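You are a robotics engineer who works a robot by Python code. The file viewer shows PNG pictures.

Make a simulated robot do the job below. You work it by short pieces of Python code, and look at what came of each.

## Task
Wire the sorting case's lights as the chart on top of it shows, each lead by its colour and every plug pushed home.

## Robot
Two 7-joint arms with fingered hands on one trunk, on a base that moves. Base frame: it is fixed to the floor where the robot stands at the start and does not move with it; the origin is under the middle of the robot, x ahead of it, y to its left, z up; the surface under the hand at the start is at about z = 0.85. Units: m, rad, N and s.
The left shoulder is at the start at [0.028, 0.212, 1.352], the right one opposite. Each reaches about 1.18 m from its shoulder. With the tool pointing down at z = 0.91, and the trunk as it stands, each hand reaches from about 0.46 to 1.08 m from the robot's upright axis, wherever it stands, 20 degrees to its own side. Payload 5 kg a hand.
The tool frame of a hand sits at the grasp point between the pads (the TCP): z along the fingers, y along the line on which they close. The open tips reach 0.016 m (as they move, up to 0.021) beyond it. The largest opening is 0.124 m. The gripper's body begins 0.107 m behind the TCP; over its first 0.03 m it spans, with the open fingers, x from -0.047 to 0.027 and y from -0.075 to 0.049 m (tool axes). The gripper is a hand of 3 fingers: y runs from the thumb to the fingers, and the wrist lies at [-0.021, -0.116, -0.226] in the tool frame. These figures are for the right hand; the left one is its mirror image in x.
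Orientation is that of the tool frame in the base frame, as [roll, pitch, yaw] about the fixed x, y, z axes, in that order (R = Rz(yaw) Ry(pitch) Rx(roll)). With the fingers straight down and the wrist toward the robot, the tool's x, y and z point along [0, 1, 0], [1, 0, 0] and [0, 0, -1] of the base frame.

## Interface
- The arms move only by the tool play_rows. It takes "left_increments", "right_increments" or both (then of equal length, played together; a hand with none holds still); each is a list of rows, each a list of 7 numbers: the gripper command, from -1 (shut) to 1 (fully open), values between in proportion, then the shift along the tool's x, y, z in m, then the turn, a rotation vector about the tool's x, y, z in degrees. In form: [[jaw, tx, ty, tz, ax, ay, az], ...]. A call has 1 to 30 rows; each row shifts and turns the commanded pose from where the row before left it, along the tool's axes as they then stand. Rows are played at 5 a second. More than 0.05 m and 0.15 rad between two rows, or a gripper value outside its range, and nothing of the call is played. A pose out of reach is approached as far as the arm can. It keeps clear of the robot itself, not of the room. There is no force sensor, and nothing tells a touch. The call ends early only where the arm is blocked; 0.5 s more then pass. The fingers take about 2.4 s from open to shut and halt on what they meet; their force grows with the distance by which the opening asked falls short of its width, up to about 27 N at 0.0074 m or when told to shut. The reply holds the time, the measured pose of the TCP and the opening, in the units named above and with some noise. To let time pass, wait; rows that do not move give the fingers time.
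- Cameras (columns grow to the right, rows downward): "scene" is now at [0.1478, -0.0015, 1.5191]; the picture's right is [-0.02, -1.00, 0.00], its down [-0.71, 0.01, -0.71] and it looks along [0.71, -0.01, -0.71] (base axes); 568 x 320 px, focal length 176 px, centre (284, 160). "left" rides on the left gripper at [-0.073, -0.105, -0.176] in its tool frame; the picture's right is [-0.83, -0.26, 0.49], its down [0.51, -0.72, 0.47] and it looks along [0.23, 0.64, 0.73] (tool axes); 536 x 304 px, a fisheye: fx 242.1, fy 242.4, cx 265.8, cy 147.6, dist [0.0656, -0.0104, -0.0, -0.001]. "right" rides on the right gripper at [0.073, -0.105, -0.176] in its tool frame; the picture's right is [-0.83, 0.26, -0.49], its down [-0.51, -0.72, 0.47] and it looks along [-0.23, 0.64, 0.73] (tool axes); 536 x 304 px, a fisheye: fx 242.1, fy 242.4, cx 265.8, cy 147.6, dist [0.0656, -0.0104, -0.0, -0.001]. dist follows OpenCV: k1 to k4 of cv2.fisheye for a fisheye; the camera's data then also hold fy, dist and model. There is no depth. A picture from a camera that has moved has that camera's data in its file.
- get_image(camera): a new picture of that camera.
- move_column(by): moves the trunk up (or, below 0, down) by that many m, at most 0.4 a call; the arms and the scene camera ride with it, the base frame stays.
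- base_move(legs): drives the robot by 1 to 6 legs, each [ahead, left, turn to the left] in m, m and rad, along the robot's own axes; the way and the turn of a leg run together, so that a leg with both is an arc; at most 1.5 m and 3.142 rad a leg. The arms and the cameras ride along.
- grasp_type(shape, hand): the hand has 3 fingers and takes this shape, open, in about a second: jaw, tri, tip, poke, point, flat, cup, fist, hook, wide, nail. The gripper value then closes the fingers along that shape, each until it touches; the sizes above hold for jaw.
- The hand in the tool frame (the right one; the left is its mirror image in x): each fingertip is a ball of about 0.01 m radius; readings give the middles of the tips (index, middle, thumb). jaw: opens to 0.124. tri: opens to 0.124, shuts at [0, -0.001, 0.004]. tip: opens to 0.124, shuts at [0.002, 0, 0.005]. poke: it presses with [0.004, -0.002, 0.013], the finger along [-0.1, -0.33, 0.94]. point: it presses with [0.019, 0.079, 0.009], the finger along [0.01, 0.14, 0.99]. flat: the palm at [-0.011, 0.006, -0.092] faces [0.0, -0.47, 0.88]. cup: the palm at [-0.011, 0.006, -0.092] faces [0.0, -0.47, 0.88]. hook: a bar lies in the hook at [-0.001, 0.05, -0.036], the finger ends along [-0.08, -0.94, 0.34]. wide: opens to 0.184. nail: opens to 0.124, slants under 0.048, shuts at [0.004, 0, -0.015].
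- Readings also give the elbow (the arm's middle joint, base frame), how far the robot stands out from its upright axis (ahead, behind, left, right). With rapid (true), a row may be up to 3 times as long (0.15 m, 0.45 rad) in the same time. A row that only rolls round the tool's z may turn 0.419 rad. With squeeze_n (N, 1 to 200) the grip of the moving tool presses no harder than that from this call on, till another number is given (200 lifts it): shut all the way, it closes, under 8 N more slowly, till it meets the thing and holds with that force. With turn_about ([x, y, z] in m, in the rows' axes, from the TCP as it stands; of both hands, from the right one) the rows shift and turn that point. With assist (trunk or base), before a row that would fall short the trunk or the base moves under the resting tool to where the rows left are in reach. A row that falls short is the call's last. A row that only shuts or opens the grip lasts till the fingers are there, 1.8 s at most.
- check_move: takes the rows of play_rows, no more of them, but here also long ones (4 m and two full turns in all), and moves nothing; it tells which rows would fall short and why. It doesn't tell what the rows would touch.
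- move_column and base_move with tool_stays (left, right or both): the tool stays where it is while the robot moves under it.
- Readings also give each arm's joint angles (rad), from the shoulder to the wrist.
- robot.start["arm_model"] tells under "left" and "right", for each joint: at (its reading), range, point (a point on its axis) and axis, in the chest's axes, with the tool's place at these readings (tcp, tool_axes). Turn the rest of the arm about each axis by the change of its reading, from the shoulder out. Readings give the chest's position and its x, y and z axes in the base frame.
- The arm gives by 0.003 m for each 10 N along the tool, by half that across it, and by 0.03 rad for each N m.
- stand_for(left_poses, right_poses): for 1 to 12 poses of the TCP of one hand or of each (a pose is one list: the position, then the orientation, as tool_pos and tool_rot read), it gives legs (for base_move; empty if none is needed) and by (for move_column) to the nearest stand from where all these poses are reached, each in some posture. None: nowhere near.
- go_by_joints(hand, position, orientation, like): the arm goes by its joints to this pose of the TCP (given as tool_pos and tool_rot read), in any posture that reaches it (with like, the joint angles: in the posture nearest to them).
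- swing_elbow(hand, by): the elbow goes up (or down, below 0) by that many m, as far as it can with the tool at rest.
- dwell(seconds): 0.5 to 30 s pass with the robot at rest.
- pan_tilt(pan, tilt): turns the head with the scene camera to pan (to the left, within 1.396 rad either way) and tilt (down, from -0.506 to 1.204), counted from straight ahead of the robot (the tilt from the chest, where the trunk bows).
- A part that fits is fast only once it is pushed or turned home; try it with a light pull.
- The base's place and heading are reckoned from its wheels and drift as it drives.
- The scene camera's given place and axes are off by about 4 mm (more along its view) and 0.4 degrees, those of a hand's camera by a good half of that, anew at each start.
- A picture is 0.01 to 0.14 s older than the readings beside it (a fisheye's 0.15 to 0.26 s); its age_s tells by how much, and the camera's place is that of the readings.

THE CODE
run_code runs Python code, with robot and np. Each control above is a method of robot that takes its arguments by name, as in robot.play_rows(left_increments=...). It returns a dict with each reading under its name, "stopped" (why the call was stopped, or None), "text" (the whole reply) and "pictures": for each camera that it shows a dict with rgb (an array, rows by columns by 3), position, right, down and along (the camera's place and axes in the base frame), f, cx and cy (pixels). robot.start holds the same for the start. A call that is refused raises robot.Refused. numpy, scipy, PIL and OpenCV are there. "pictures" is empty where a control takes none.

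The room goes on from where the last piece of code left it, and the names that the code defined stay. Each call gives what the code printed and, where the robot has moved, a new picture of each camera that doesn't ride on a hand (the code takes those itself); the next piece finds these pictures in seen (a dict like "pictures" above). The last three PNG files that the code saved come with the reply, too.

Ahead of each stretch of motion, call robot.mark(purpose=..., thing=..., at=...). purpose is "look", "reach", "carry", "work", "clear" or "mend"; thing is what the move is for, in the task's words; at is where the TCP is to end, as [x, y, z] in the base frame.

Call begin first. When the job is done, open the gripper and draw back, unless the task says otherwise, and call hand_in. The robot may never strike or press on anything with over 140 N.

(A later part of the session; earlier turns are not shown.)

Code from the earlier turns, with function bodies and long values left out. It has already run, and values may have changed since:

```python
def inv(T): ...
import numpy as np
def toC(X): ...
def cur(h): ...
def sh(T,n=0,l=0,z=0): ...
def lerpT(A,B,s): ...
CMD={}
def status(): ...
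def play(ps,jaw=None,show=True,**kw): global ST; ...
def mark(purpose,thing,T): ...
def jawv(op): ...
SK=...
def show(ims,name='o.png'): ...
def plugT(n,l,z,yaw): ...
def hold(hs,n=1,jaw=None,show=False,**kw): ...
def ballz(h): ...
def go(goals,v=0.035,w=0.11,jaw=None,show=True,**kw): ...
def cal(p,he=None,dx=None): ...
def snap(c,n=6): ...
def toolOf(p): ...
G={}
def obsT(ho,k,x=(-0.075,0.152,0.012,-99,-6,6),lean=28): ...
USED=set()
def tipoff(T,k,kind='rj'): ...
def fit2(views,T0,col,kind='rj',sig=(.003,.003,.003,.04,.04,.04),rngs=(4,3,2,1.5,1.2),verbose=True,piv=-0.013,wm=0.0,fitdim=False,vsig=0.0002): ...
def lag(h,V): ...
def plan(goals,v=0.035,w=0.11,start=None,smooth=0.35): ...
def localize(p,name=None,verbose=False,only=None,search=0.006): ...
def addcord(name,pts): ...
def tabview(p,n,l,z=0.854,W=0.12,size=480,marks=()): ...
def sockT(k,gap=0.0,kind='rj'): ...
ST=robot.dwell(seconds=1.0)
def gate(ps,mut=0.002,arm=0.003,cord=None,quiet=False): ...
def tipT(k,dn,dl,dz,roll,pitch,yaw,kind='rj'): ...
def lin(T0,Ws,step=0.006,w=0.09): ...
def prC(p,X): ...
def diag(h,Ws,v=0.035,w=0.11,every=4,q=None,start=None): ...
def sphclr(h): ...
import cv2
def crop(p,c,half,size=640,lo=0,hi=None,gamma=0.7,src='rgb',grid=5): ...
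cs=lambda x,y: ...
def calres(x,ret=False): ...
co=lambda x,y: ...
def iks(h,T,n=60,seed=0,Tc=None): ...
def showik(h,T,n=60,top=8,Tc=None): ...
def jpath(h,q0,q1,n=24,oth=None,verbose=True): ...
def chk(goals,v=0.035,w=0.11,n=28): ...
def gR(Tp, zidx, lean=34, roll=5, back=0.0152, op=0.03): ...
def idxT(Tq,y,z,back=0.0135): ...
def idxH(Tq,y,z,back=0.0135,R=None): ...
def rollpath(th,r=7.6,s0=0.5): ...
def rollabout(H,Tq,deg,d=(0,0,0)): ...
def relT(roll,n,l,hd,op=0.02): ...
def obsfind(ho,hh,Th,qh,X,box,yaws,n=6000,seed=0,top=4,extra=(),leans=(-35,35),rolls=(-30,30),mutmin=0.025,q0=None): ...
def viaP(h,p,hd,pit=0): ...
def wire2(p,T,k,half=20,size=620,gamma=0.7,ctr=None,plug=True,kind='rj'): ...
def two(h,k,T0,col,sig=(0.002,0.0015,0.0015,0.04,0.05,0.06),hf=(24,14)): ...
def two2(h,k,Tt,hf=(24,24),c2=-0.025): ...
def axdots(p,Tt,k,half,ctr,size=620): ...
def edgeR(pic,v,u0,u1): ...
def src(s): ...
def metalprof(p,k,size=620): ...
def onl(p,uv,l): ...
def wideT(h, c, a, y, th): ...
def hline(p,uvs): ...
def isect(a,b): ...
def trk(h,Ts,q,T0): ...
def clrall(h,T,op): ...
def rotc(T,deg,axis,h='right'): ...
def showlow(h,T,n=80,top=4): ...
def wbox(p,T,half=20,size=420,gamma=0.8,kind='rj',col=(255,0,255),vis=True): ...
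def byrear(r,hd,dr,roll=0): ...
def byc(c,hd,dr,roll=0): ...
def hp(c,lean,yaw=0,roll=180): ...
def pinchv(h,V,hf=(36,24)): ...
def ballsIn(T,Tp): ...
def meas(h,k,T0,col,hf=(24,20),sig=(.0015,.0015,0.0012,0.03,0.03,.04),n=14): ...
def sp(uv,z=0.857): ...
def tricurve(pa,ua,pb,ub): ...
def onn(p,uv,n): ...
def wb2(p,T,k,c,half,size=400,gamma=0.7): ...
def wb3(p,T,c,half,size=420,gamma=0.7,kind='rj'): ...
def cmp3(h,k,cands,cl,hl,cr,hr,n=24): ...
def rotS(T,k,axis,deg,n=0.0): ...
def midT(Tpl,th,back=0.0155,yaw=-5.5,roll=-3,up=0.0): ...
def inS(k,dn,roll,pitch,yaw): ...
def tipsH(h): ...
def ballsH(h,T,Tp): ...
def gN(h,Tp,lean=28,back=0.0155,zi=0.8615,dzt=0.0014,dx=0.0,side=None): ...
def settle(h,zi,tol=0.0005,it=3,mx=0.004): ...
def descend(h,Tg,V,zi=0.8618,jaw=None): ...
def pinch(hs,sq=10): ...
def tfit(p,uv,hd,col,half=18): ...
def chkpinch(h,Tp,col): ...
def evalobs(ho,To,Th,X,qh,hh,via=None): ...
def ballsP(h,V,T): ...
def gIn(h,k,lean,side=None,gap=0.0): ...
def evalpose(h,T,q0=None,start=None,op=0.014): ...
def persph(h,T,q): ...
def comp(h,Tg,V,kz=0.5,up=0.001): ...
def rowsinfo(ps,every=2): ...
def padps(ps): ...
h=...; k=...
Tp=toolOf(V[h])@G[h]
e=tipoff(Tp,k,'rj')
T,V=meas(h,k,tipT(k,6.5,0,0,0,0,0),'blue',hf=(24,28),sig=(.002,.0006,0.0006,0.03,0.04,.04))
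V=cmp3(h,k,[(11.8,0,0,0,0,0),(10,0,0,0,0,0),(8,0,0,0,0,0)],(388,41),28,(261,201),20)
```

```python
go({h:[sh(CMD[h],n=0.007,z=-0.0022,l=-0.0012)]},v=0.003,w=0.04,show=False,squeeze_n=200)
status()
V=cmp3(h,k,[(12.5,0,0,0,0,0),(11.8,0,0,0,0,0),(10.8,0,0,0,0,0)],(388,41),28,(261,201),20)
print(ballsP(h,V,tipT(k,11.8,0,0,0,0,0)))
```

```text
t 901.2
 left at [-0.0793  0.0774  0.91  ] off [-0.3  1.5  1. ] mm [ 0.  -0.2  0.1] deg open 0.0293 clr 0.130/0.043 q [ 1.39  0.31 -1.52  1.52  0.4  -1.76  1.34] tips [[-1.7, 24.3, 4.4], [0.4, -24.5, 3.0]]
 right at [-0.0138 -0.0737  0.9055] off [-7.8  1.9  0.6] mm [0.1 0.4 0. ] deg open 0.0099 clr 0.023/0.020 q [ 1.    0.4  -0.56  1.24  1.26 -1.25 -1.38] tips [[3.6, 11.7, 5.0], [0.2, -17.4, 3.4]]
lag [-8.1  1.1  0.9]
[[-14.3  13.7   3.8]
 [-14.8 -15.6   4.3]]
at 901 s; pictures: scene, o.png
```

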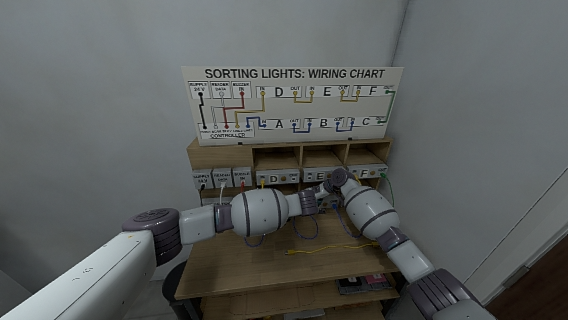

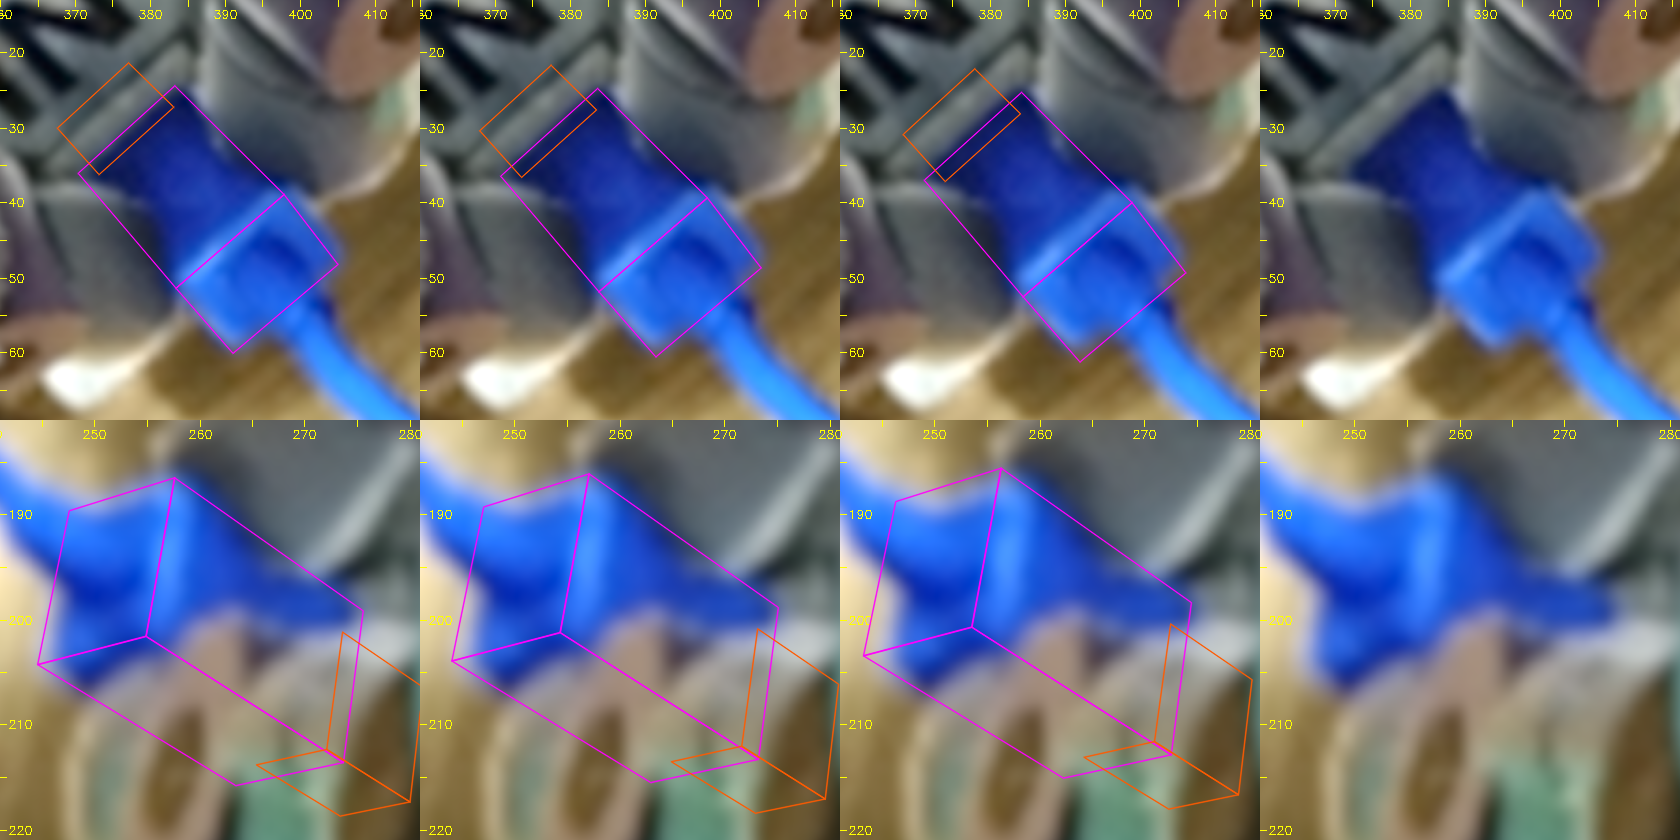

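```python
go({h:[sh(CMD[h],n=0.0018,z=-0.0006,l=-0.0005)]},v=0.004,w=0.04,show=False,squeeze_n=200)
go({h:[sh(CMD[h],n=-0.0105,l=0.0032,z=0.0042)]},v=0.005,w=0.04,show=False,squeeze_n=200)
status()
go({h:[sh(CMD[h],n=-0.0032)]},v=0.004,w=0.04,show=False,squeeze_n=200)
status();V={x:localize(snap(x,10)) for x in ('left','right')};print(lag(h,V));i0=wb3(V['left'],tipT(k,11.8,0,0,0,0,0),(388,41),28)
show([i0],'b.png')
mark('clear','the blue lead (A OUT to B IN)',sh(CMD[h],n=-0.012,z=0.03))
hold([h],1,jaw={h:jawv(0.028)})
T,V=meas(h,k,tipT(k,11.6,0,0,0,0,0),'blue',hf=(24,28),sig=(.003,.0006,0.0006,0.03,0.03,.03));print(ballsP(h,V,T))
Ta=fit2([V['left']],tipT('Aout',11.6,0,0,0,0,0),'blue','rj',sig=(.003,.0003,0.0003,0.02,0.02,.02),rngs=(2.5,2,1.5,1.2),wm=0.6);print('Aout',tipoff(Ta,'Aout','rj'))
ps_=snap('scene',12)
show([tabview(ps_,-0.22,0.03,W=0.24,size=560),tabview(ps_,-0.22,-0.25,W=0.24,size=560),crop(cal(ps_),(330,215),70,560,gamma=0.7)[0]],'a.png')
```

```text
t 902.7
 left at [-0.0772  0.0775  0.9074] off [ 1.8  1.5 -1.6] mm [ 0.1 -0.   0.1] deg open 0.0293 clr 0.126/0.039 q [ 1.39  0.31 -1.52  1.52  0.4  -1.76  1.34] tips [[-1.7, 24.3, 4.4], [0.4, -24.5, 3.0]]
 right at [-0.0139 -0.0744  0.9061] off [ 0.8 -1.5 -2.4] mm [0.2 0.  0.2] deg open 0.0096 clr 0.023/0.019 q [ 1.    0.41 -0.55  1.26  1.26 -1.25 -1.36] tips [[3.6, 11.7, 5.0], [-0.6, -17.0, 3.0]]
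t 903.4
 left at [-0.0769  0.0775  0.9071] off [ 2.1  1.6 -1.9] mm [ 0.1 -0.   0.1] deg open 0.0293 clr 0.125/0.038 q [ 1.39  0.31 -1.52  1.52  0.4  -1.76  1.34] tips [[-1.7, 24.3, 4.4], [0.4, -24.5, 3.0]]
 right at [-0.0153 -0.0754  0.9054] off [ 2.6 -2.5 -3.1] mm [ 0.1 -0.1  0.2] deg open 0.0096 clr 0.025/0.020 q [ 0.99  0.41 -0.55  1.26  1.26 -1.25 -1.36] tips [[2.9, 13.3, 4.7], [-0.6, -17.0, 3.0]]
[ 2.8 -2.4 -3.2]
plug [-0.0001 -0.0758  0.8966] rpy [-0.4  0.1  0.4] d [ 0.3  0.1 -0.4] sd [0.4 0.2 0.3] [0.8 0.7 0.4] n [45, 79] mad px 0.11 
tip [11.92  0.31 -0.39] lag [ 1.5 -3.4 -4. ]
[[-12.4  23.1   4.6]
 [-18.4 -24.9   3.5]]
plug [-0.0005 -0.0002  0.8965] rpy [ 0.8  1.4 -0.4] d [-0.1 -0.1 -0.1] sd [0.5 0.2 0.3] [0.9 0.7 0.5] n [73] mad px 0.15 
Aout [11.48 -0.33 -0.74]
at 905 s; pictures: scene, b.png, o.png, a.png
```

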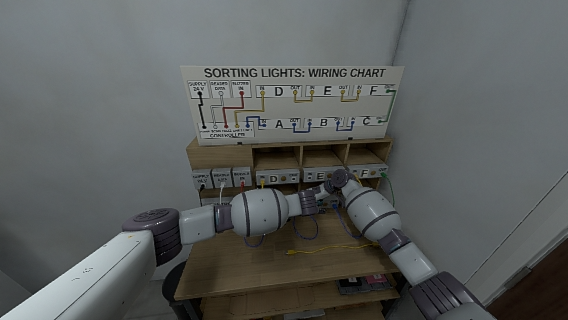

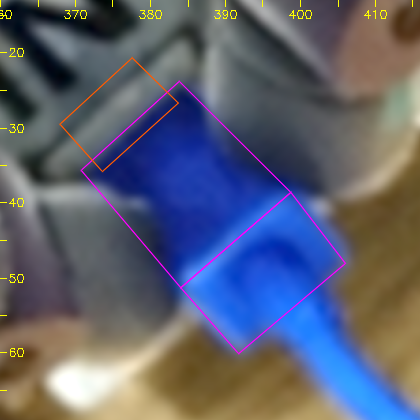

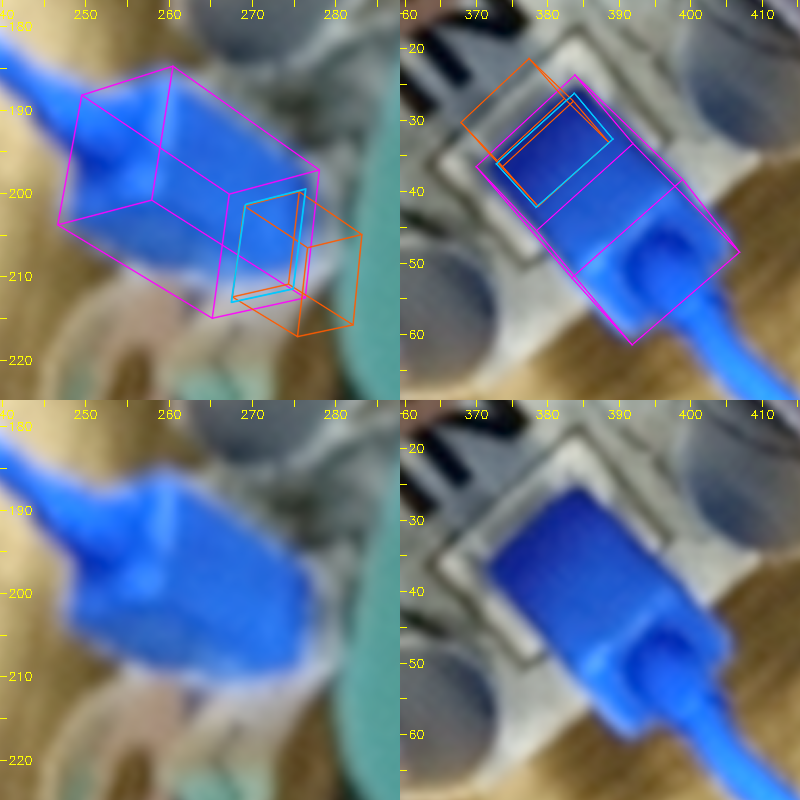

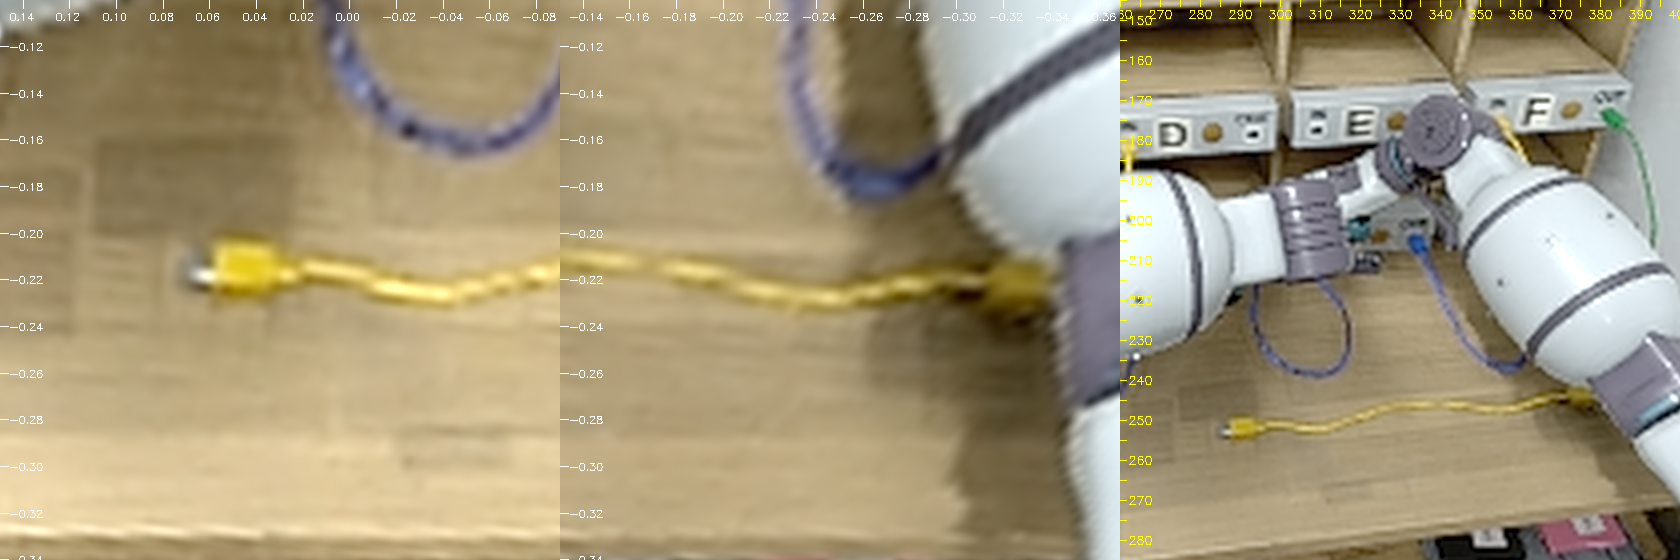

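```python
USED.add('Bin')
addcord('b3',[(-0.005,0,0.897),(-0.05,0.002,0.895),(-0.09,0.008,0.885),(-0.13,0.003,0.868),(-0.158,-0.02,0.858),(-0.168,-0.05,0.857),(-0.155,-0.078,0.862),(-0.125,-0.09,0.875),(-0.09,-0.085,0.89),(-0.05,-0.077,0.897),(-0.005,-0.076,0.897)])
TyL=plugT(-0.217,0.055,0.858,90);TyR=plugT(-0.223,-0.338,0.858,-92)
try:
    uv=prC(V['right'],(TyL@np.array([-0.012,0,0.003,1]))[:3])[0];print('L in right cam',uv)
except Exception as e:print(e)
gLp=gN('left',TyL,25,dzt=0.0018,dx=-0.001);gRp=gN('right',TyR,26,dzt=0.0018,dx=-0.001)
hovL=sh(gLp,z=0.026);hovR=sh(gRp,z=0.026)
mL=lerpT(CMD['left'],hovL,0.6);mL[:3,3]=[-0.17,0.07,0.908]
u0=sh(CMD['right'],n=-0.010,z=0.028,l=0.001)
def mix(A,B,f,p):
    M=lerpT(A,B,f);M[:3,3]=p;return M
WR=[u0,mix(u0,hovR,0.1,(-0.10,-0.09,0.945)),mix(u0,hovR,0.35,(-0.205,-0.16,0.94)),mix(u0,hovR,0.75,(-0.238,-0.27,0.918)),hovR]
pL=plan({'left':[mL,hovL]},0.022,0.1)['left'];pR=plan({'right':WR},0.026,0.11)['right'];print(len(pL),len(pR))
ps=padps({'left':pL,'right':pR});rowsinfo(ps)
```

```text
L in right cam [125.77759368   5.31312672]
11 25
0 [-0.08   0.092  0.897] [-0.    -0.074  0.9  ] chord 0.151 mut 0.049 [10, 10] cord [np.float64(0.05), np.float64(-0.021)] arm [0.129, 0.028]
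2 [-0.099  0.091  0.897] [-0.004 -0.074  0.909] chord 0.156 mut 0.053 [13, 15] cord [np.float64(0.051), np.float64(-0.011)] arm [0.147, 0.031]
4 [-0.136  0.088  0.896] [-0.021 -0.076  0.928] chord 0.168 mut 0.060 [10, 5] cord [np.float64(0.055), np.float64(0.013)] arm [0.182, 0.051]
6 [-0.172  0.084  0.895] [-0.066 -0.09   0.934] chord 0.17 mut 0.055 [10, 10] cord [np.float64(0.064), np.float64(0.035)] arm [0.181, 0.099]
8 [-0.202  0.065  0.886] [-0.11  -0.114  0.935] chord 0.169 mut 0.040 [10, 10] cord [np.float64(0.062), np.float64(0.043)] arm [0.172, 0.072]
10 [-0.216  0.055  0.881] [-0.151 -0.143  0.933] chord 0.176 mut 0.035 [10, 10] cord [np.float64(0.063), np.float64(0.052)] arm [0.168, 0.049]
12 [-0.216  0.055  0.881] [-0.19  -0.174  0.931] chord 0.196 mut 0.043 [10, 12] cord [np.float64(0.063), np.float64(0.069)] arm [0.168, 0.034]
14 [-0.216  0.055  0.881] [-0.205 -0.213  0.924] chord 0.229 mut 0.050 [10, 10] cord [np.float64(0.063), np.float64(0.051)] arm [0.168, 0.034]
16 [-0.216  0.055  0.881] [-0.219 -0.252  0.917] chord 0.264 mut 0.048 [10, 10] cord [np.float64(0.063), np.float64(0.039)] arm [0.168, 0.042]
18 [-0.216  0.055  0.881] [-0.231 -0.289  0.909] chord 0.298 mut 0.041 [10, 10] cord [np.float64(0.063), np.float64(0.033)] arm [0.168, 0.054]
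20 [-0.216  0.055  0.881] [-0.227 -0.317  0.897] chord 0.323 mut 0.020 [10, 10] cord [np.float64(0.063), np.float64(0.028)] arm [0.168, 0.077]
22 [-0.216  0.055  0.881] [-0.224 -0.335  0.889] chord 0.34 mut 0.014 [10, 10] cord [np.float64(0.063), np.float64(0.03)] arm [0.168, 0.091]
24 [-0.216  0.055  0.881] [-0.223 -0.34   0.886] chord 0.345 mut 0.014 [10, 10] cord [np.float64(0.063), np.float64(0.033)] arm [0.168, 0.096]
at 905 s; pictures: none, as the robot has not moved
```

```python
gLp=gN('left',TyL,22,dzt=0.0018,dx=-0.001);gRp=gN('right',TyR,23,dzt=0.0018,dx=-0.001)
hovL=sh(gLp,z=0.026);hovR=sh(gRp,z=0.026)
mL=mix(CMD['left'],hovL,0.6,(-0.17,0.07,0.908))
WR=[u0,mix(u0,hovR,0.15,(-0.10,-0.095,0.945)),mix(u0,hovR,0.45,(-0.2,-0.18,0.94)),mix(u0,hovR,0.8,(-0.236,-0.28,0.915)),hovR]
pL=plan({'left':[mL,hovL]},0.022,0.1)['left'];pR=plan({'right':WR},0.026,0.11)['right'];print(len(pL),len(pR))
ps=padps({'left':pL,'right':pR});rowsinfo(ps)
q_=diag('right',WR,0.026,0.11,every=3)
```

```text
11 24
0 [-0.08   0.092  0.897] [-0.    -0.074  0.9  ] chord 0.151 mut 0.049 [10, 10] cord [np.float64(0.05), np.float64(-0.021)] arm [0.129, 0.028]
2 [-0.099  0.091  0.897] [-0.004 -0.074  0.909] chord 0.156 mut 0.053 [13, 15] cord [np.float64(0.051), np.float64(-0.011)] arm [0.147, 0.031]
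4 [-0.136  0.088  0.896] [-0.022 -0.078  0.929] chord 0.168 mut 0.062 [10, 5] cord [np.float64(0.055), np.float64(0.014)] arm [0.183, 0.052]
6 [-0.172  0.084  0.895] [-0.066 -0.094  0.934] chord 0.173 mut 0.051 [10, 10] cord [np.float64(0.064), np.float64(0.034)] arm [0.182, 0.097]
8 [-0.202  0.065  0.885] [-0.106 -0.122  0.935] chord 0.176 mut 0.036 [10, 10] cord [np.float64(0.063), np.float64(0.041)] arm [0.173, 0.072]
10 [-0.217  0.055  0.88 ] [-0.144 -0.155  0.933] chord 0.187 mut 0.030 [10, 10] cord [np.float64(0.064), np.float64(0.043)] arm [0.169, 0.053]
12 [-0.217  0.055  0.88 ] [-0.182 -0.188  0.932] chord 0.209 mut 0.041 [10, 10] cord [np.float64(0.064), np.float64(0.05)] arm [0.169, 0.039]
14 [-0.217  0.055  0.88 ] [-0.201 -0.227  0.924] chord 0.241 mut 0.044 [10, 10] cord [np.float64(0.064), np.float64(0.035)] arm [0.169, 0.039]
16 [-0.217  0.055  0.88 ] [-0.218 -0.266  0.914] chord 0.276 mut 0.044 [10, 10] cord [np.float64(0.064), np.float64(0.026)] arm [0.169, 0.046]
18 [-0.217  0.055  0.88 ] [-0.23  -0.303  0.904] chord 0.31 mut 0.039 [10, 10] cord [np.float64(0.064), np.float64(0.029)] arm [0.169, 0.058]
20 [-0.217  0.055  0.88 ] [-0.226 -0.327  0.892] chord 0.332 mut 0.027 [10, 10] cord [np.float64(0.064), np.float64(0.029)] arm [0.169, 0.077]
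22 [-0.217  0.055  0.88 ] [-0.223 -0.339  0.886] chord 0.343 mut 0.027 [10, 10] cord [np.float64(0.064), np.float64(0.033)] arm [0.169, 0.086]
23 [-0.217  0.055  0.88 ] [-0.223 -0.34   0.885] chord 0.345 mut 0.027 [10, 10] cord [np.float64(0.064), np.float64(0.034)] arm [0.169, 0.087]
0 [-0.02 -0.07  0.91] [ 0.99  0.42 -0.55  1.28  1.26 -1.25 -1.36] j6 0.75 arm 0.028 elb [-0.52 -0.28  1.05]
3 [-0.03 -0.07  0.93] [ 0.99  0.44 -0.55  1.34  1.26 -1.27 -1.31] j6 0.73 arm 0.037 elb [-0.52 -0.29  1.05]
6 [-0.08 -0.09  0.94] [ 0.86  0.54 -0.51  1.61  1.14 -1.22 -1.03] j6 0.78 arm 0.097 elb [-0.58 -0.33  1.03]
9 [-0.14 -0.13  0.94] [ 0.7   0.64 -0.44  1.84  0.97 -1.18 -0.73] j4 0.68 arm 0.062 elb [-0.65 -0.36  1.02]
12 [-0.19 -0.18  0.94] [ 0.54  0.71 -0.34  2.    0.77 -1.18 -0.45] j4 0.51 arm 0.039 elb [-0.71 -0.39  1.01]
15 [-0.22 -0.23  0.93] [ 0.43  0.71 -0.26  2.06  0.54 -1.22 -0.2 ] j4 0.46 arm 0.042 elb [-0.75 -0.38  1.  ]
18 [-0.23 -0.28  0.91] [ 0.37  0.67 -0.19  2.06  0.32 -1.3   0.01] j4 0.46 arm 0.058 elb [-0.77 -0.37  0.98]
21 [-0.22 -0.32  0.9 ] [ 0.39  0.6  -0.18  1.99  0.15 -1.37  0.14] j4 0.53 arm 0.083 elb [-0.76 -0.34  0.96]
23 [-0.22 -0.32  0.89] [ 0.4   0.59 -0.18  1.97  0.11 -1.38  0.17] j4 0.54 arm 0.088 elb [-0.75 -0.34  0.96]
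at 905 s; pictures: none, as the robot has not moved
```

```python
if gate(ps):
    mark('reach','the yellow lead (D OUT to E IN)',hovR)
    play(ps,show=False,jaw={'left':jawv(0.027),'right':jawv(0.027)})
    status();print(sphclr('right'),toC(ST['right_elbow']).round(3))
    V={x:localize(snap(x,12)) for x in ('left','right')}
    TyL=fit2([V['left']],TyL,'yellow','rj',sig=(.005,.005,2e-4,2e-3,2e-3,.12),rngs=(6,4,3,2,1.5,1.2));TyR=fit2([V['right']],TyR,'yellow','rj',sig=(.005,.005,2e-4,2e-3,2e-3,.12),rngs=(6,4,3,2,1.5,1.2))
    show([cv2.resize(V[x]['rgb'].astype(np.uint8),None,fx=1.5,fy=1.5) for x in ('left','right')],'a.png')
    show([wbox(V['left'],TyL,32,600,0.8),wbox(V['right'],TyR,32,600,0.8)],'b.png')
```

```text
rows 24 {'left': [0.129, 0.041, 0.094, 0.0], 'right': [0.028, 0.024, 0.446, 0.0]} mut 0.026 cord {'left': 0.05, 'right': -0.021} OK
t 909.8
 left at [-0.2148  0.0413  0.8933] off [1.4 2.1 0.6] mm [ 0.   0.1 -0.1] deg open 0.0281 clr 0.170/0.064 q [ 1.32  0.3  -1.57  1.8   0.39 -1.91  1.42] tips [[-2.0, 22.2, 5.7], [-0.3, -24.4, 3.7]]
 right at [-0.219  -0.323   0.8889] off [ 2.6 -0.9 -3.8] mm [0.1 0.1 0.3] deg open 0.0277 clr 0.097/0.059 q [ 0.4   0.56 -0.17  1.96  0.1  -1.38  0.15] tips [[1.9, 22.6, 4.2], [0.0, -24.8, 2.6]]
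[262. 189.  97. 131. 114. 114. 158. 175. 183. 166.] [-0.751 -0.33   0.955]
plug [-0.2166  0.0538  0.858 ] rpy [-0.   0.  90.2] d [-1.2 -0.5 -0. ] sd [0.4 0.3 0.2] [0.1 0.1 0.9] n [50] mad px 0.09 
plug [-0.2218 -0.3385  0.858 ] rpy [  0.    0.  -93.5] d [ 0.4  1.6 -0. ] sd [0.5 0.3 0.2] [0.1 0.1 1.3] n [42] mad px 0.07
at 910 s; pictures: scene, a.png, b.png
```

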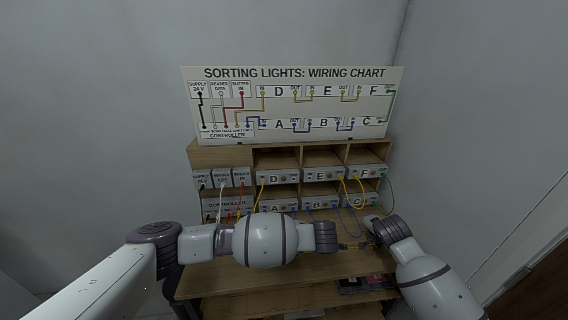

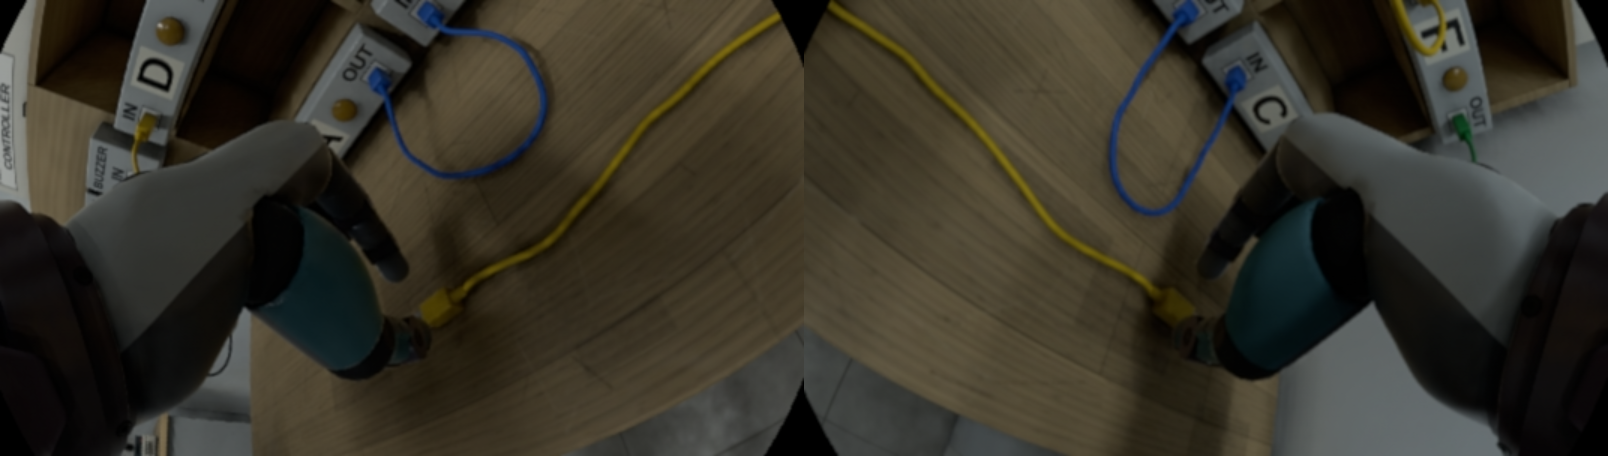

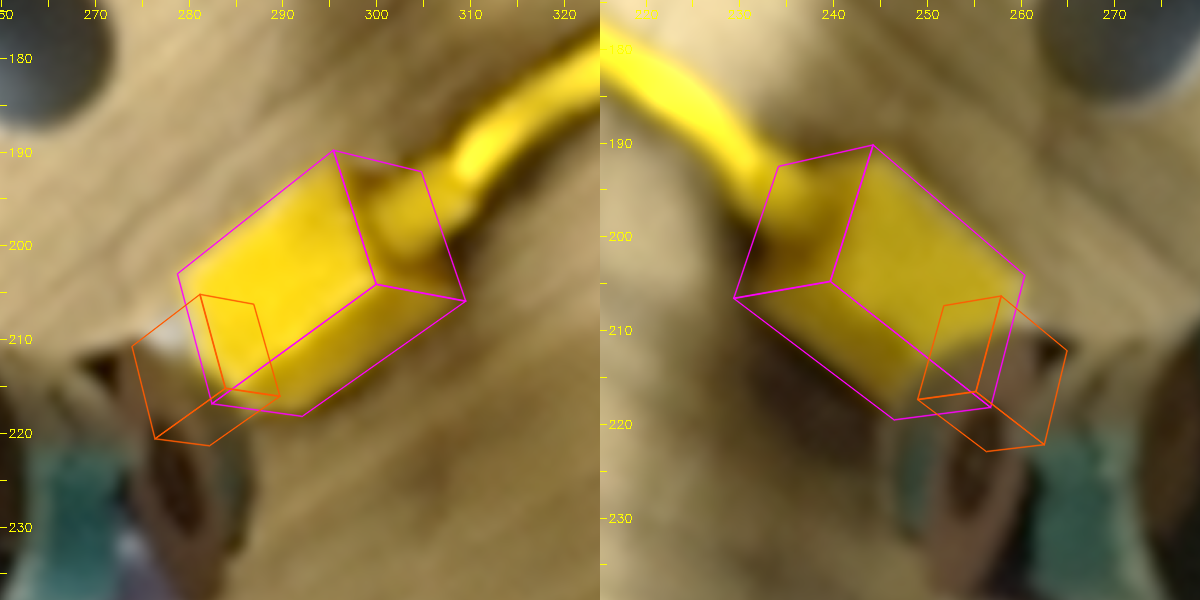

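```python
gLp=gN('left',TyL,22,dzt=0.0014,dx=-0.001);gRp=gN('right',TyR,23,dzt=0.0014,dx=-0.001)
HL=comp('left',gLp,V,0.6,0.0006);HR=comp('right',gRp,V,0.6,0.0008)
ps=padps({'left':lin(CMD['left'],[sh(HL,z=0.008),HL],[0.005,0.003],0.07),'right':lin(CMD['right'],[sh(HR,z=0.008),HR],[0.005,0.003],0.07)})
if gate(ps):
    mark('reach','the yellow lead (D OUT to E IN)',gRp)
    play(ps,show=False)
    print(ballz('left'),ballz('right'));status()
    V={x:localize(snap(x,10)) for x in ('left','right')}
    print(ballsP('left',V,TyL),ballsP('right',V,TyR))
    show([wbox(V['left'],TyL,32,600,0.7),wbox(V['right'],TyR,32,600,0.7)],'a.png')
```

```text
rows 8 {'left': [0.144, 0.036, 0.095, 0.0], 'right': [0.095, 0.039, 0.544, 0.0]} mut 0.023 cord {'left': 0.049, 'right': 0.034} OK
[0.8631 0.8631] [0.8666 0.8658]
t 911.6
 left at [-0.2144  0.0376  0.8679] off [1.6 1.1 1.1] mm [0.2 0.  0.2] deg open 0.0282 clr 0.146/0.038 q [ 1.29  0.29 -1.58  1.76  0.36 -1.88  1.43] tips [[-2.0, 22.2, 5.7], [-0.3, -24.4, 3.7]]
 right at [-0.2206 -0.3244  0.8698] off [ 1.2 -0.6  0.2] mm [0.  0.1 0.2] deg open 0.0276 clr 0.103/0.038 q [ 0.38  0.55 -0.17  1.93  0.06 -1.34  0.18] tips [[1.9, 22.6, 4.2], [-0.1, -23.9, 2.8]]
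[[-14.8 -23.6   6.3]
 [-15.9  23.    6.3]] [[-12.8  22.1   7.4]
 [-13.6 -24.5   6.7]]
at 912 s; pictures: scene, a.png
```

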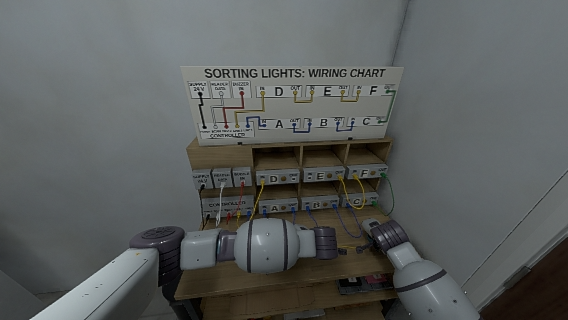

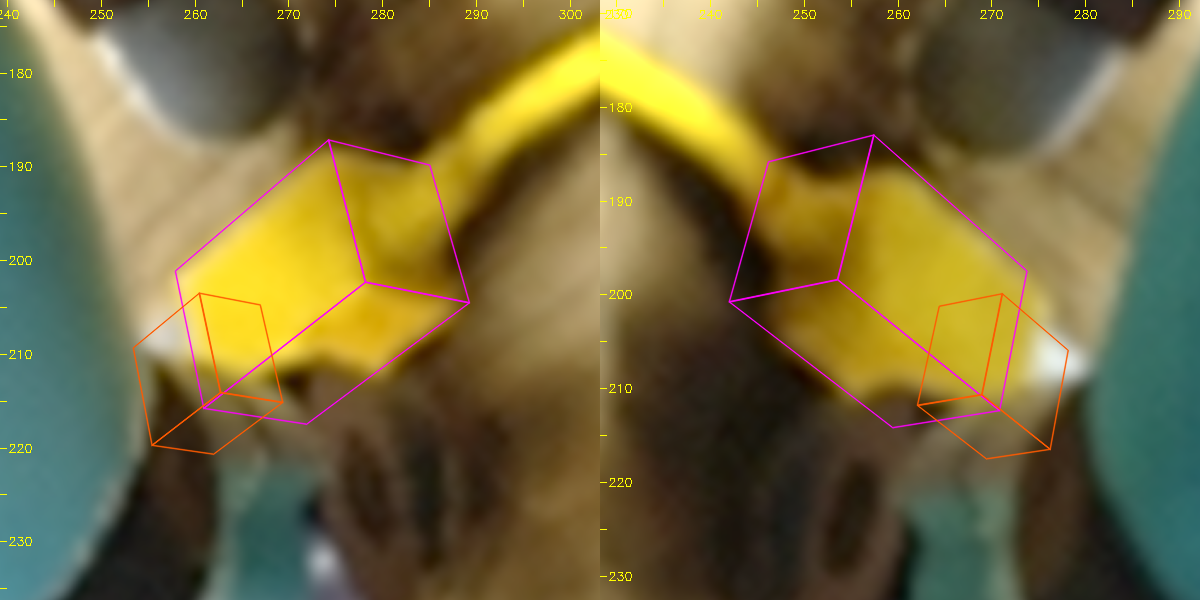

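```python
TyL2=fit2([V['left']],TyL,'yellow','rj',sig=(.004,.003,2e-4,2e-3,2e-3,.06),rngs=(4,3,2,1.5,1.2));TyR2=fit2([V['right']],TyR,'yellow','rj',sig=(.004,.003,2e-4,2e-3,2e-3,.06),rngs=(4,3,2,1.5,1.2))
bL=ballsP('left',V,TyL2);bR=ballsP('right',V,TyR2);print(bL,bR)
def trimv(T,b,back=-15.3):
    m=b.mean(0);return T[:3,:3]@np.array([back-m[0],-m[1],0])*1e-3
dL=trimv(TyL2,bL);dR=trimv(TyR2,bR);print(dL,dR)
dL=np.clip(dL,-0.002,0.002);dR=np.clip(dR,-0.002,0.002)
go({'left':[sh(CMD['left'],n=dL[0],l=dL[1],z=-0.0012)],'right':[sh(CMD['right'],n=dR[0],l=dR[1],z=-0.003)]},v=0.003,show=False)
print(ballz('left'),ballz('right'))
V={x:localize(snap(x,10)) for x in ('left','right')}
TyL2=fit2([V['left']],TyL2,'yellow','rj',sig=(.004,.003,2e-4,2e-3,2e-3,.06),rngs=(4,3,2,1.5,1.2));TyR2=fit2([V['right']],TyR2,'yellow','rj',sig=(.004,.003,2e-4,2e-3,2e-3,.06),rngs=(4,3,2,1.5,1.2))
print(ballsP('left',V,TyL2),ballsP('right',V,TyR2));status()
show([wbox(V['left'],TyL2,32,600,0.7),wbox(V['right'],TyR2,32,600,0.7)],'a.png')
```

```text
plug [-0.2173  0.0538  0.858 ] rpy [ 0.  0. 91.] d [0.  0.6 0.1] sd [0.4 0.3 0.2] [0.1 0.1 0.9] n [39] mad px 0.13 
plug [-0.2227 -0.3423  0.858 ] rpy [  0.    0.  -93.7] d [ 3.9 -0.6  0. ] sd [0.4 0.3 0.2] [0.1 0.1 1.4] n [38] mad px 0.08 
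[[-15.1 -24.2   6.2]
 [-15.6  22.5   6.2]] [[-16.8  22.7   7.4]
 [-17.4 -23.9   6.7]]
[-0.00085075  0.00003492  0.00000001] [ 0.00048197 -0.00183513 -0.0000001 ]
[0.8621 0.8626] [0.8666 0.8652]
plug [-0.2171  0.0532  0.8581] rpy [ 0. -0. 91.] d [-0.6 -0.1  0.1] sd [0.4 0.3 0.2] [0.1 0.1 1. ] n [37] mad px 0.12 
plug [-0.2226 -0.3424  0.8581] rpy [  0.   -0.  -94.7] d [0.1 0.3 0. ] sd [0.4 0.3 0.2] [0.1 0.1 1.3] n [37] mad px 0.10 
[[-14.6 -22.8   5.7]
 [-15.3  22.6   6.2]] [[-17.   21.8   6.9]
 [-16.4 -25.1   5.5]]
t 912.6
 left at [-0.2154  0.0379  0.867 ] off [1.5 1.4 1.4] mm [ 0.4 -0.2  0.2] deg open 0.0282 clr 0.147/0.039 q [ 1.3   0.29 -1.59  1.76  0.37 -1.87  1.44] tips [[-2.0, 22.2, 5.7], [-0.3, -23.1, 3.3]]
 right at [-0.2203 -0.3243  0.8699] off [1.  1.3 3.3] mm [0.2 0.1 0.1] deg open 0.0264 clr 0.104/0.038 q [ 0.38  0.55 -0.17  1.93  0.06 -1.34  0.18] tips [[1.9, 22.6, 4.2], [-0.2, -24.3, 3.7]]
at 913 s; pictures: scene, a.png
```

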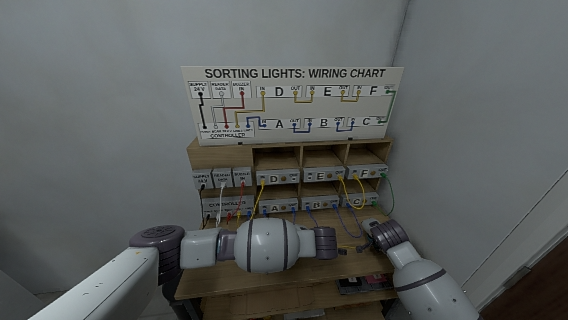

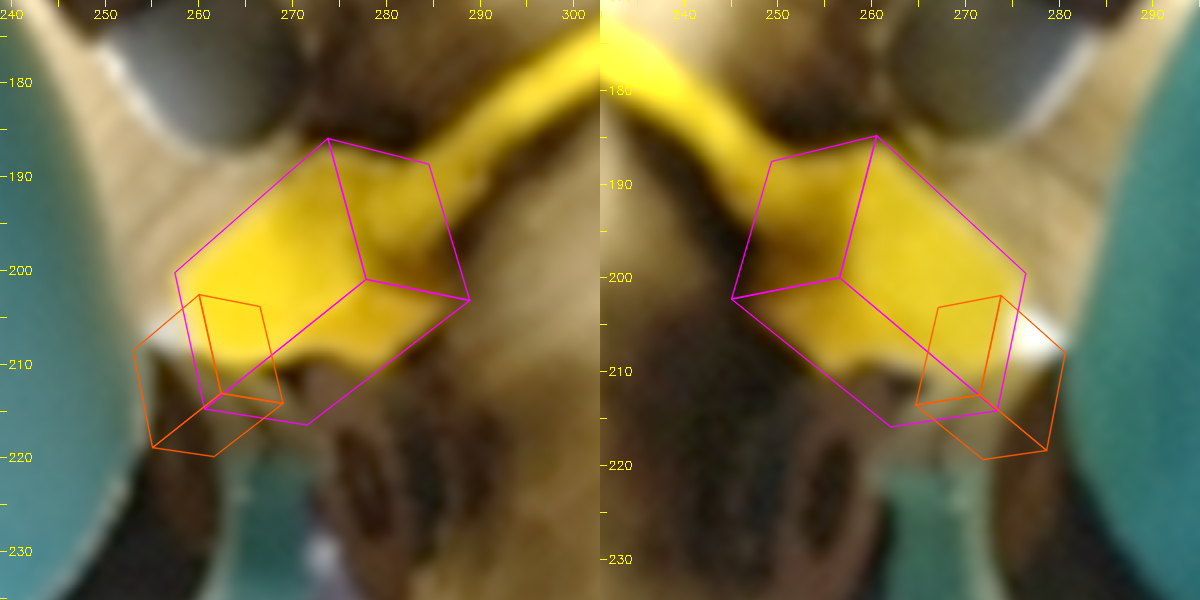

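```python
go({'right':[sh(CMD['right'],n=0.0006,l=0.0012,z=0.0034)],'left':[sh(CMD['left'],z=0.0002)]},v=0.003,show=False)
print(ballz('left'),ballz('right'))
pinch(['left','right'],11)
status()
V={x:localize(snap(x,10)) for x in ('left','right')}
TL=fit2([V['left']],TyL2,'yellow','rj',sig=(.003,.003,3e-4,0.02,0.02,.06),rngs=(3,2,1.5,1.2));TR=fit2([V['right']],TyR2,'yellow','rj',sig=(.003,.003,3e-4,0.02,0.02,.06),rngs=(3,2,1.5,1.2))
print(ballsP('left',V,TL),ballsP('right',V,TR))
show([wbox(V['left'],TL,36,600,0.7),wbox(V['right'],TR,36,600,0.7)],'a.png')
```

```text
[0.8628 0.8624] [0.8655 0.8642]
width [0.032  0.0333] [array([0.8622, 0.8637]), array([0.8621, 0.8628])]
t 915.3
 left at [-0.2168  0.0374  0.8669] off [0.1 0.8 1.1] mm [0.2 0.  0.3] deg open 0.0114 clr 0.145/0.037 q [ 1.3   0.29 -1.59  1.76  0.36 -1.88  1.44] tips [[-3.8, 15.3, 4.4], [2.0, -16.1, 3.3]]
 right at [-0.2199 -0.3265  0.8672] off [ 0.8 -2.1 -2.8] mm [-0.   0.1  0. ] deg open 0.0104 clr 0.103/0.038 q [ 0.38  0.55 -0.17  1.93  0.06 -1.34  0.18] tips [[3.2, 14.4, 5.1], [-1.3, -18.6, 4.1]]
plug [-0.2164  0.0532  0.8581] rpy [ 0.1  0.2 87.8] d [-0. -0.  0.] sd [0.5 0.4 0.3] [1.1 1.  1.1] n [23] mad px 0.16 
plug [-0.2227 -0.3423  0.8581] rpy [ -0.1   0.1 -93.3] d [-0.1 -0.4  0. ] sd [0.6 0.4 0.3] [1.1 1.  1.5] n [26] mad px 0.10 
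[[-16.2 -15.9   4.7]
 [-13.8  15.9   6.2]] [[-16.4  15.1   4.6]
 [-14.1 -18.2   5.2]]
at 915 s; pictures: scene, a.png
```

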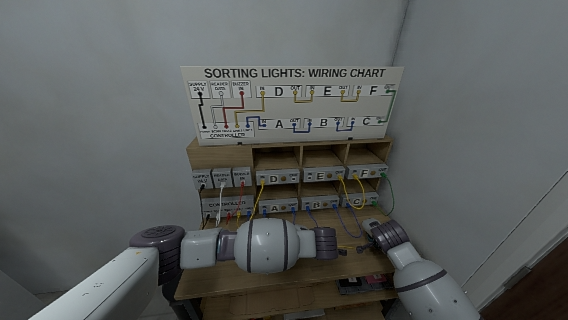

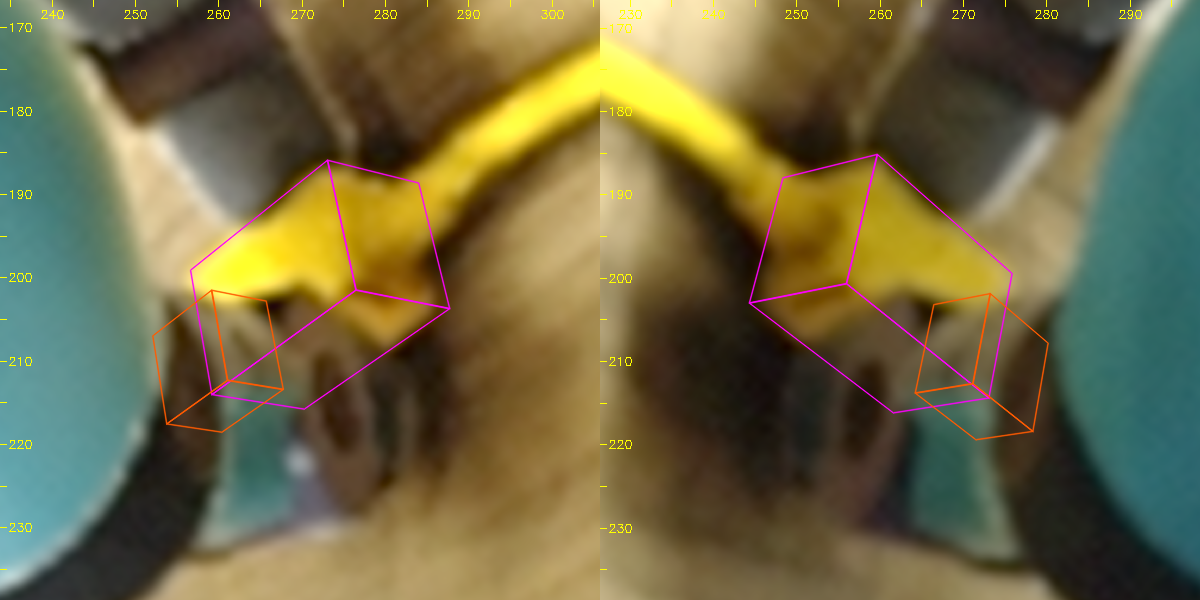

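```python
TL=plugT(TL[0,3],TL[1,3],0.858,88.5);TR=plugT(TR[0,3],TR[1,3],0.858,-93.5)
G['left']=inv(toolOf(V['left']))@TL;G['right']=inv(toolOf(V['right']))@TR
OR=obsT('right','Dout')
upL=sh(CMD['left'],z=0.025,l=-0.003);upR=sh(CMD['right'],z=0.025,l=0.004)
WL=[upL,viaP('left',(-0.17,0.03,0.95),60),viaP('left',(-0.10,0.01,1.04),22),viaP('left',(-0.055,0.001,1.072),5),sockT('Dout',0.011,'rj')@inv(G['left'])]
WR=[upR,mix(upR,OR,0.2,(-0.245,-0.24,0.92)),mix(upR,OR,0.5,(-0.225,-0.165,0.99)),mix(upR,OR,0.85,(-0.14,-0.15,1.075)),OR]
pL=plan({'left':WL},0.025,0.11)['left'];pR=plan({'right':WR},0.02,0.1)['right'];print(len(pL),len(pR))
ps=padps({'left':pL,'right':pR});rowsinfo(ps)
qh=diag('left',WL,every=4)
print(evalobs('right',OR,sockT('Dout',0.003,'rj')@inv(G['left']),np.array([-0.004,*SK['Dout']]),qh,'left',via=WR[:-1]))
```

```text
22 28
0 [-0.217  0.052  0.856] [-0.222 -0.34   0.86 ] chord 0.342 mut 0.024 [10, 10] cord [np.float64(0.049), np.float64(0.035)] arm [0.143, 0.103]
2 [-0.217  0.051  0.867] [-0.222 -0.339  0.867] chord 0.339 mut 0.021 [10, 10] cord [np.float64(0.054), np.float64(0.038)] arm [0.154, 0.102]
4 [-0.209  0.046  0.893] [-0.223 -0.333  0.885] chord 0.329 mut 0.021 [10, 10] cord [np.float64(0.06), np.float64(0.031)] arm [0.178, 0.101]
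6 [-0.19   0.039  0.921] [-0.232 -0.303  0.896] chord 0.295 mut 0.015 [10, 10] cord [np.float64(0.064), np.float64(0.023)] arm [0.206, 0.112]
8 [-0.171  0.031  0.949] [-0.242 -0.269  0.906] chord 0.262 mut 0.015 [10, 8] cord [np.float64(0.079), np.float64(0.028)] arm [0.232, 0.126]
10 [-0.149  0.025  0.976] [-0.242 -0.24   0.925] chord 0.237 mut 0.017 [10, 8] cord [np.float64(0.097), np.float64(0.031)] arm [0.223, 0.14]
12 [-0.127  0.019  1.004] [-0.235 -0.213  0.95 ] chord 0.216 mut 0.024 [10, 8] cord [np.float64(0.117), np.float64(0.033)] arm [0.205, 0.155]
14 [-0.106  0.012  1.032] [-0.228 -0.187  0.975] chord 0.197 mut 0.036 [10, 8] cord [np.float64(0.128), np.float64(0.049)] arm [0.188, 0.171]
16 [-0.078  0.006  1.055] [-0.206 -0.177  1.001] chord 0.19 mut 0.058 [10, 10] cord [np.float64(0.114), np.float64(0.046)] arm [0.148, 0.182]
18 [-0.047  0.001  1.073] [-0.18  -0.173  1.027] chord 0.186 mut 0.077 [10, 10] cord [np.float64(0.102), np.float64(0.039)] arm [0.097, 0.19]
20 [-0.026  0.     1.077] [-0.154 -0.168  1.053] chord 0.176 mut 0.073 [15, 13] cord [np.float64(0.095), np.float64(0.042)] arm [0.068, 0.193]
22 [-0.023 -0.     1.077] [-0.122 -0.166  1.07 ] chord 0.158 mut 0.057 [15, 13] cord [np.float64(0.095), np.float64(0.047)] arm [0.065, 0.185]
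24 [-0.023 -0.     1.077] [-0.096 -0.167  1.076] chord 0.149 mut 0.048 [15, 13] cord [np.float64(0.095), np.float64(0.049)] arm [0.065, 0.177]
26 [-0.023 -0.     1.077] [-0.082 -0.168  1.079] chord 0.146 mut 0.047 [15, 13] cord [np.float64(0.095), np.float64(0.05)] arm [0.065, 0.166]
27 [-0.023 -0.     1.077] [-0.081 -0.168  1.079] chord 0.146 mut 0.046 [15, 13] cord [np.float64(0.095), np.float64(0.05)] arm [0.065, 0.164]
0 [-0.22  0.04  0.87] [ 1.3   0.29 -1.6   1.76  0.36 -1.88  1.45] j6 0.13 arm 0.143 elb [-0.35  0.41  1.12]
4 [-0.21  0.03  0.91] [ 1.36  0.31 -1.59  1.82  0.39 -1.84  1.35] j6 0.17 arm 0.184 elb [-0.34  0.42  1.15]
8 [-0.17  0.02  0.96] [ 1.48  0.41 -1.59  1.9   0.45 -1.54  1.04] j6 0.47 arm 0.230 elb [-0.33  0.46  1.21]
12 [-0.14  0.01  1.02] [ 1.58  0.51 -1.57  1.9   0.63 -1.18  0.65] j4 0.62 arm 0.201 elb [-0.33  0.51  1.26]
16 [-0.09  0.    1.07] [ 1.7   0.56 -1.59  1.75  1.05 -0.83  0.06] j4 0.76 arm 0.135 elb [-0.33  0.52  1.31]
20 [-0.04 -0.    1.09] [ 1.73  0.53 -1.58  1.57  1.41 -0.74 -0.42] j2 0.93 arm 0.065 elb [-0.32  0.51  1.32]
('lim 0.23 e 0.000 mut 0.047 env 0.036 cord 0.050 | free 34 los 0.0082 D 0.216', array([-0.79, -0.02,  0.62]), array([149.,  34.]))
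at 915 s; pictures: none, as the robot has not moved
```

```python
pR=plan({'right':WR},0.0185,0.1)['right'];pR=[pR[0]]+pR
pL=plan({'left':WL},0.028,0.125)['left']
ps=padps({'left':pL,'right':pR});rowsinfo(ps,3)
ch_=max(np.linalg.norm(((a@G['left'])@np.array([-0.0255,0,0,1]))[:3]-((b@G['right'])@np.array([-0.0255,0,0,1]))[:3]) for a,b in zip(ps['left'],ps['right']));print('max chord',ch_)
if ch_<0.344 and gate(ps,mut=0.018,cord=0.015):
    mark('carry','the yellow lead (D OUT to E IN)',WL[-1])
    play(ps,show=False,squeeze_n=12);status()
    h='left';k='Dout'
    T,V=meas(h,k,cur(h)@G[h],'yellow',hf=(30,24),sig=(.003,.002,0.002,0.05,0.05,.06));print(ballsP(h,V,T))
    show([cv2.resize(V[x]['rgb'].astype(np.uint8),None,fx=1.5,fy=1.5) for x in ('left','right')],'a.png')
```

```text
0 [-0.217  0.052  0.856] [-0.222 -0.34   0.86 ] chord 0.342 mut 0.024 [10, 10] cord [np.float64(0.049), np.float64(0.035)] arm [0.143, 0.103]
3 [-0.214  0.048  0.883] [-0.222 -0.339  0.866] chord 0.337 mut 0.025 [10, 10] cord [np.float64(0.059), np.float64(0.037)] arm [0.17, 0.102]
6 [-0.184  0.036  0.929] [-0.225 -0.325  0.889] chord 0.316 mut 0.049 [10, 10] cord [np.float64(0.068), np.float64(0.026)] arm [0.215, 0.104]
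9 [-0.15   0.025  0.976] [-0.239 -0.279  0.903] chord 0.278 mut 0.052 [10, 8] cord [np.float64(0.097), np.float64(0.025)] arm [0.223, 0.122]
12 [-0.114  0.014  1.022] [-0.241 -0.237  0.928] chord 0.254 mut 0.076 [10, 8] cord [np.float64(0.132), np.float64(0.03)] arm [0.194, 0.142]
15 [-0.069  0.004  1.062] [-0.231 -0.199  0.963] chord 0.241 mut 0.114 [10, 8] cord [np.float64(0.11), np.float64(0.04)] arm [0.132, 0.163]
18 [-0.026  0.     1.077] [-0.208 -0.178  0.999] chord 0.23 mut 0.125 [15, 13] cord [np.float64(0.095), np.float64(0.046)] arm [0.069, 0.181]
21 [-0.023 -0.     1.077] [-0.172 -0.171  1.035] chord 0.194 mut 0.090 [15, 13] cord [np.float64(0.095), np.float64(0.039)] arm [0.065, 0.192]
24 [-0.023 -0.     1.077] [-0.133 -0.166  1.067] chord 0.163 mut 0.062 [15, 13] cord [np.float64(0.095), np.float64(0.048)] arm [0.065, 0.188]
27 [-0.023 -0.     1.077] [-0.094 -0.167  1.076] chord 0.148 mut 0.048 [15, 13] cord [np.float64(0.095), np.float64(0.049)] arm [0.065, 0.177]
30 [-0.023 -0.     1.077] [-0.081 -0.168  1.079] chord 0.146 mut 0.046 [15, 13] cord [np.float64(0.095), np.float64(0.05)] arm [0.065, 0.164]
max chord 0.34168064913531376
rows 31 {'left': [0.065, 0.035, 0.11, 0.0], 'right': [0.101, 0.039, 0.173, 0.0]} mut 0.023 cord {'left': 0.049, 'right': 0.022} OK
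t 921.8
 left at [-0.0368  0.0012  1.0864] off [ 1.8  1.3 -0.1] mm [ 0.  -0.1 -0.3] deg open 0.0107 clr 0.063/0.042 q [ 1.72  0.53 -1.56  1.57  1.4  -0.76 -0.42] tips [[-3.8, 15.3, 4.4], [2.0, -16.0, 4.2]]
 right at [-0.0763 -0.1539  1.0864] off [ 2.7 -1.9 -2.7] mm [0.2 0.1 0.1] deg open 0.0126 clr 0.160/0.038 q [ 0.92  0.24 -0.38  1.81 -0.12 -1.76  0.17] tips [[3.2, 15.4, 4.8], [0.2, -17.1, 4.2]]
plug [-0.0205  0.0018  1.079 ] rpy [ 1.1 -5.2 -2.1] d [0.8 0.9 0.9] sd [0.4 0.2 0.3] [0.8 0.6 0.4] n [63, 26] mad px 0.17 
tip [-8.57  1.33  3.03] lag [1.9 1.5 0.6]
[[-15.9 -16.5   5.2]
 [-14.1  15.3   5.1]]
at 923 s; pictures: scene, o.png, a.png
```

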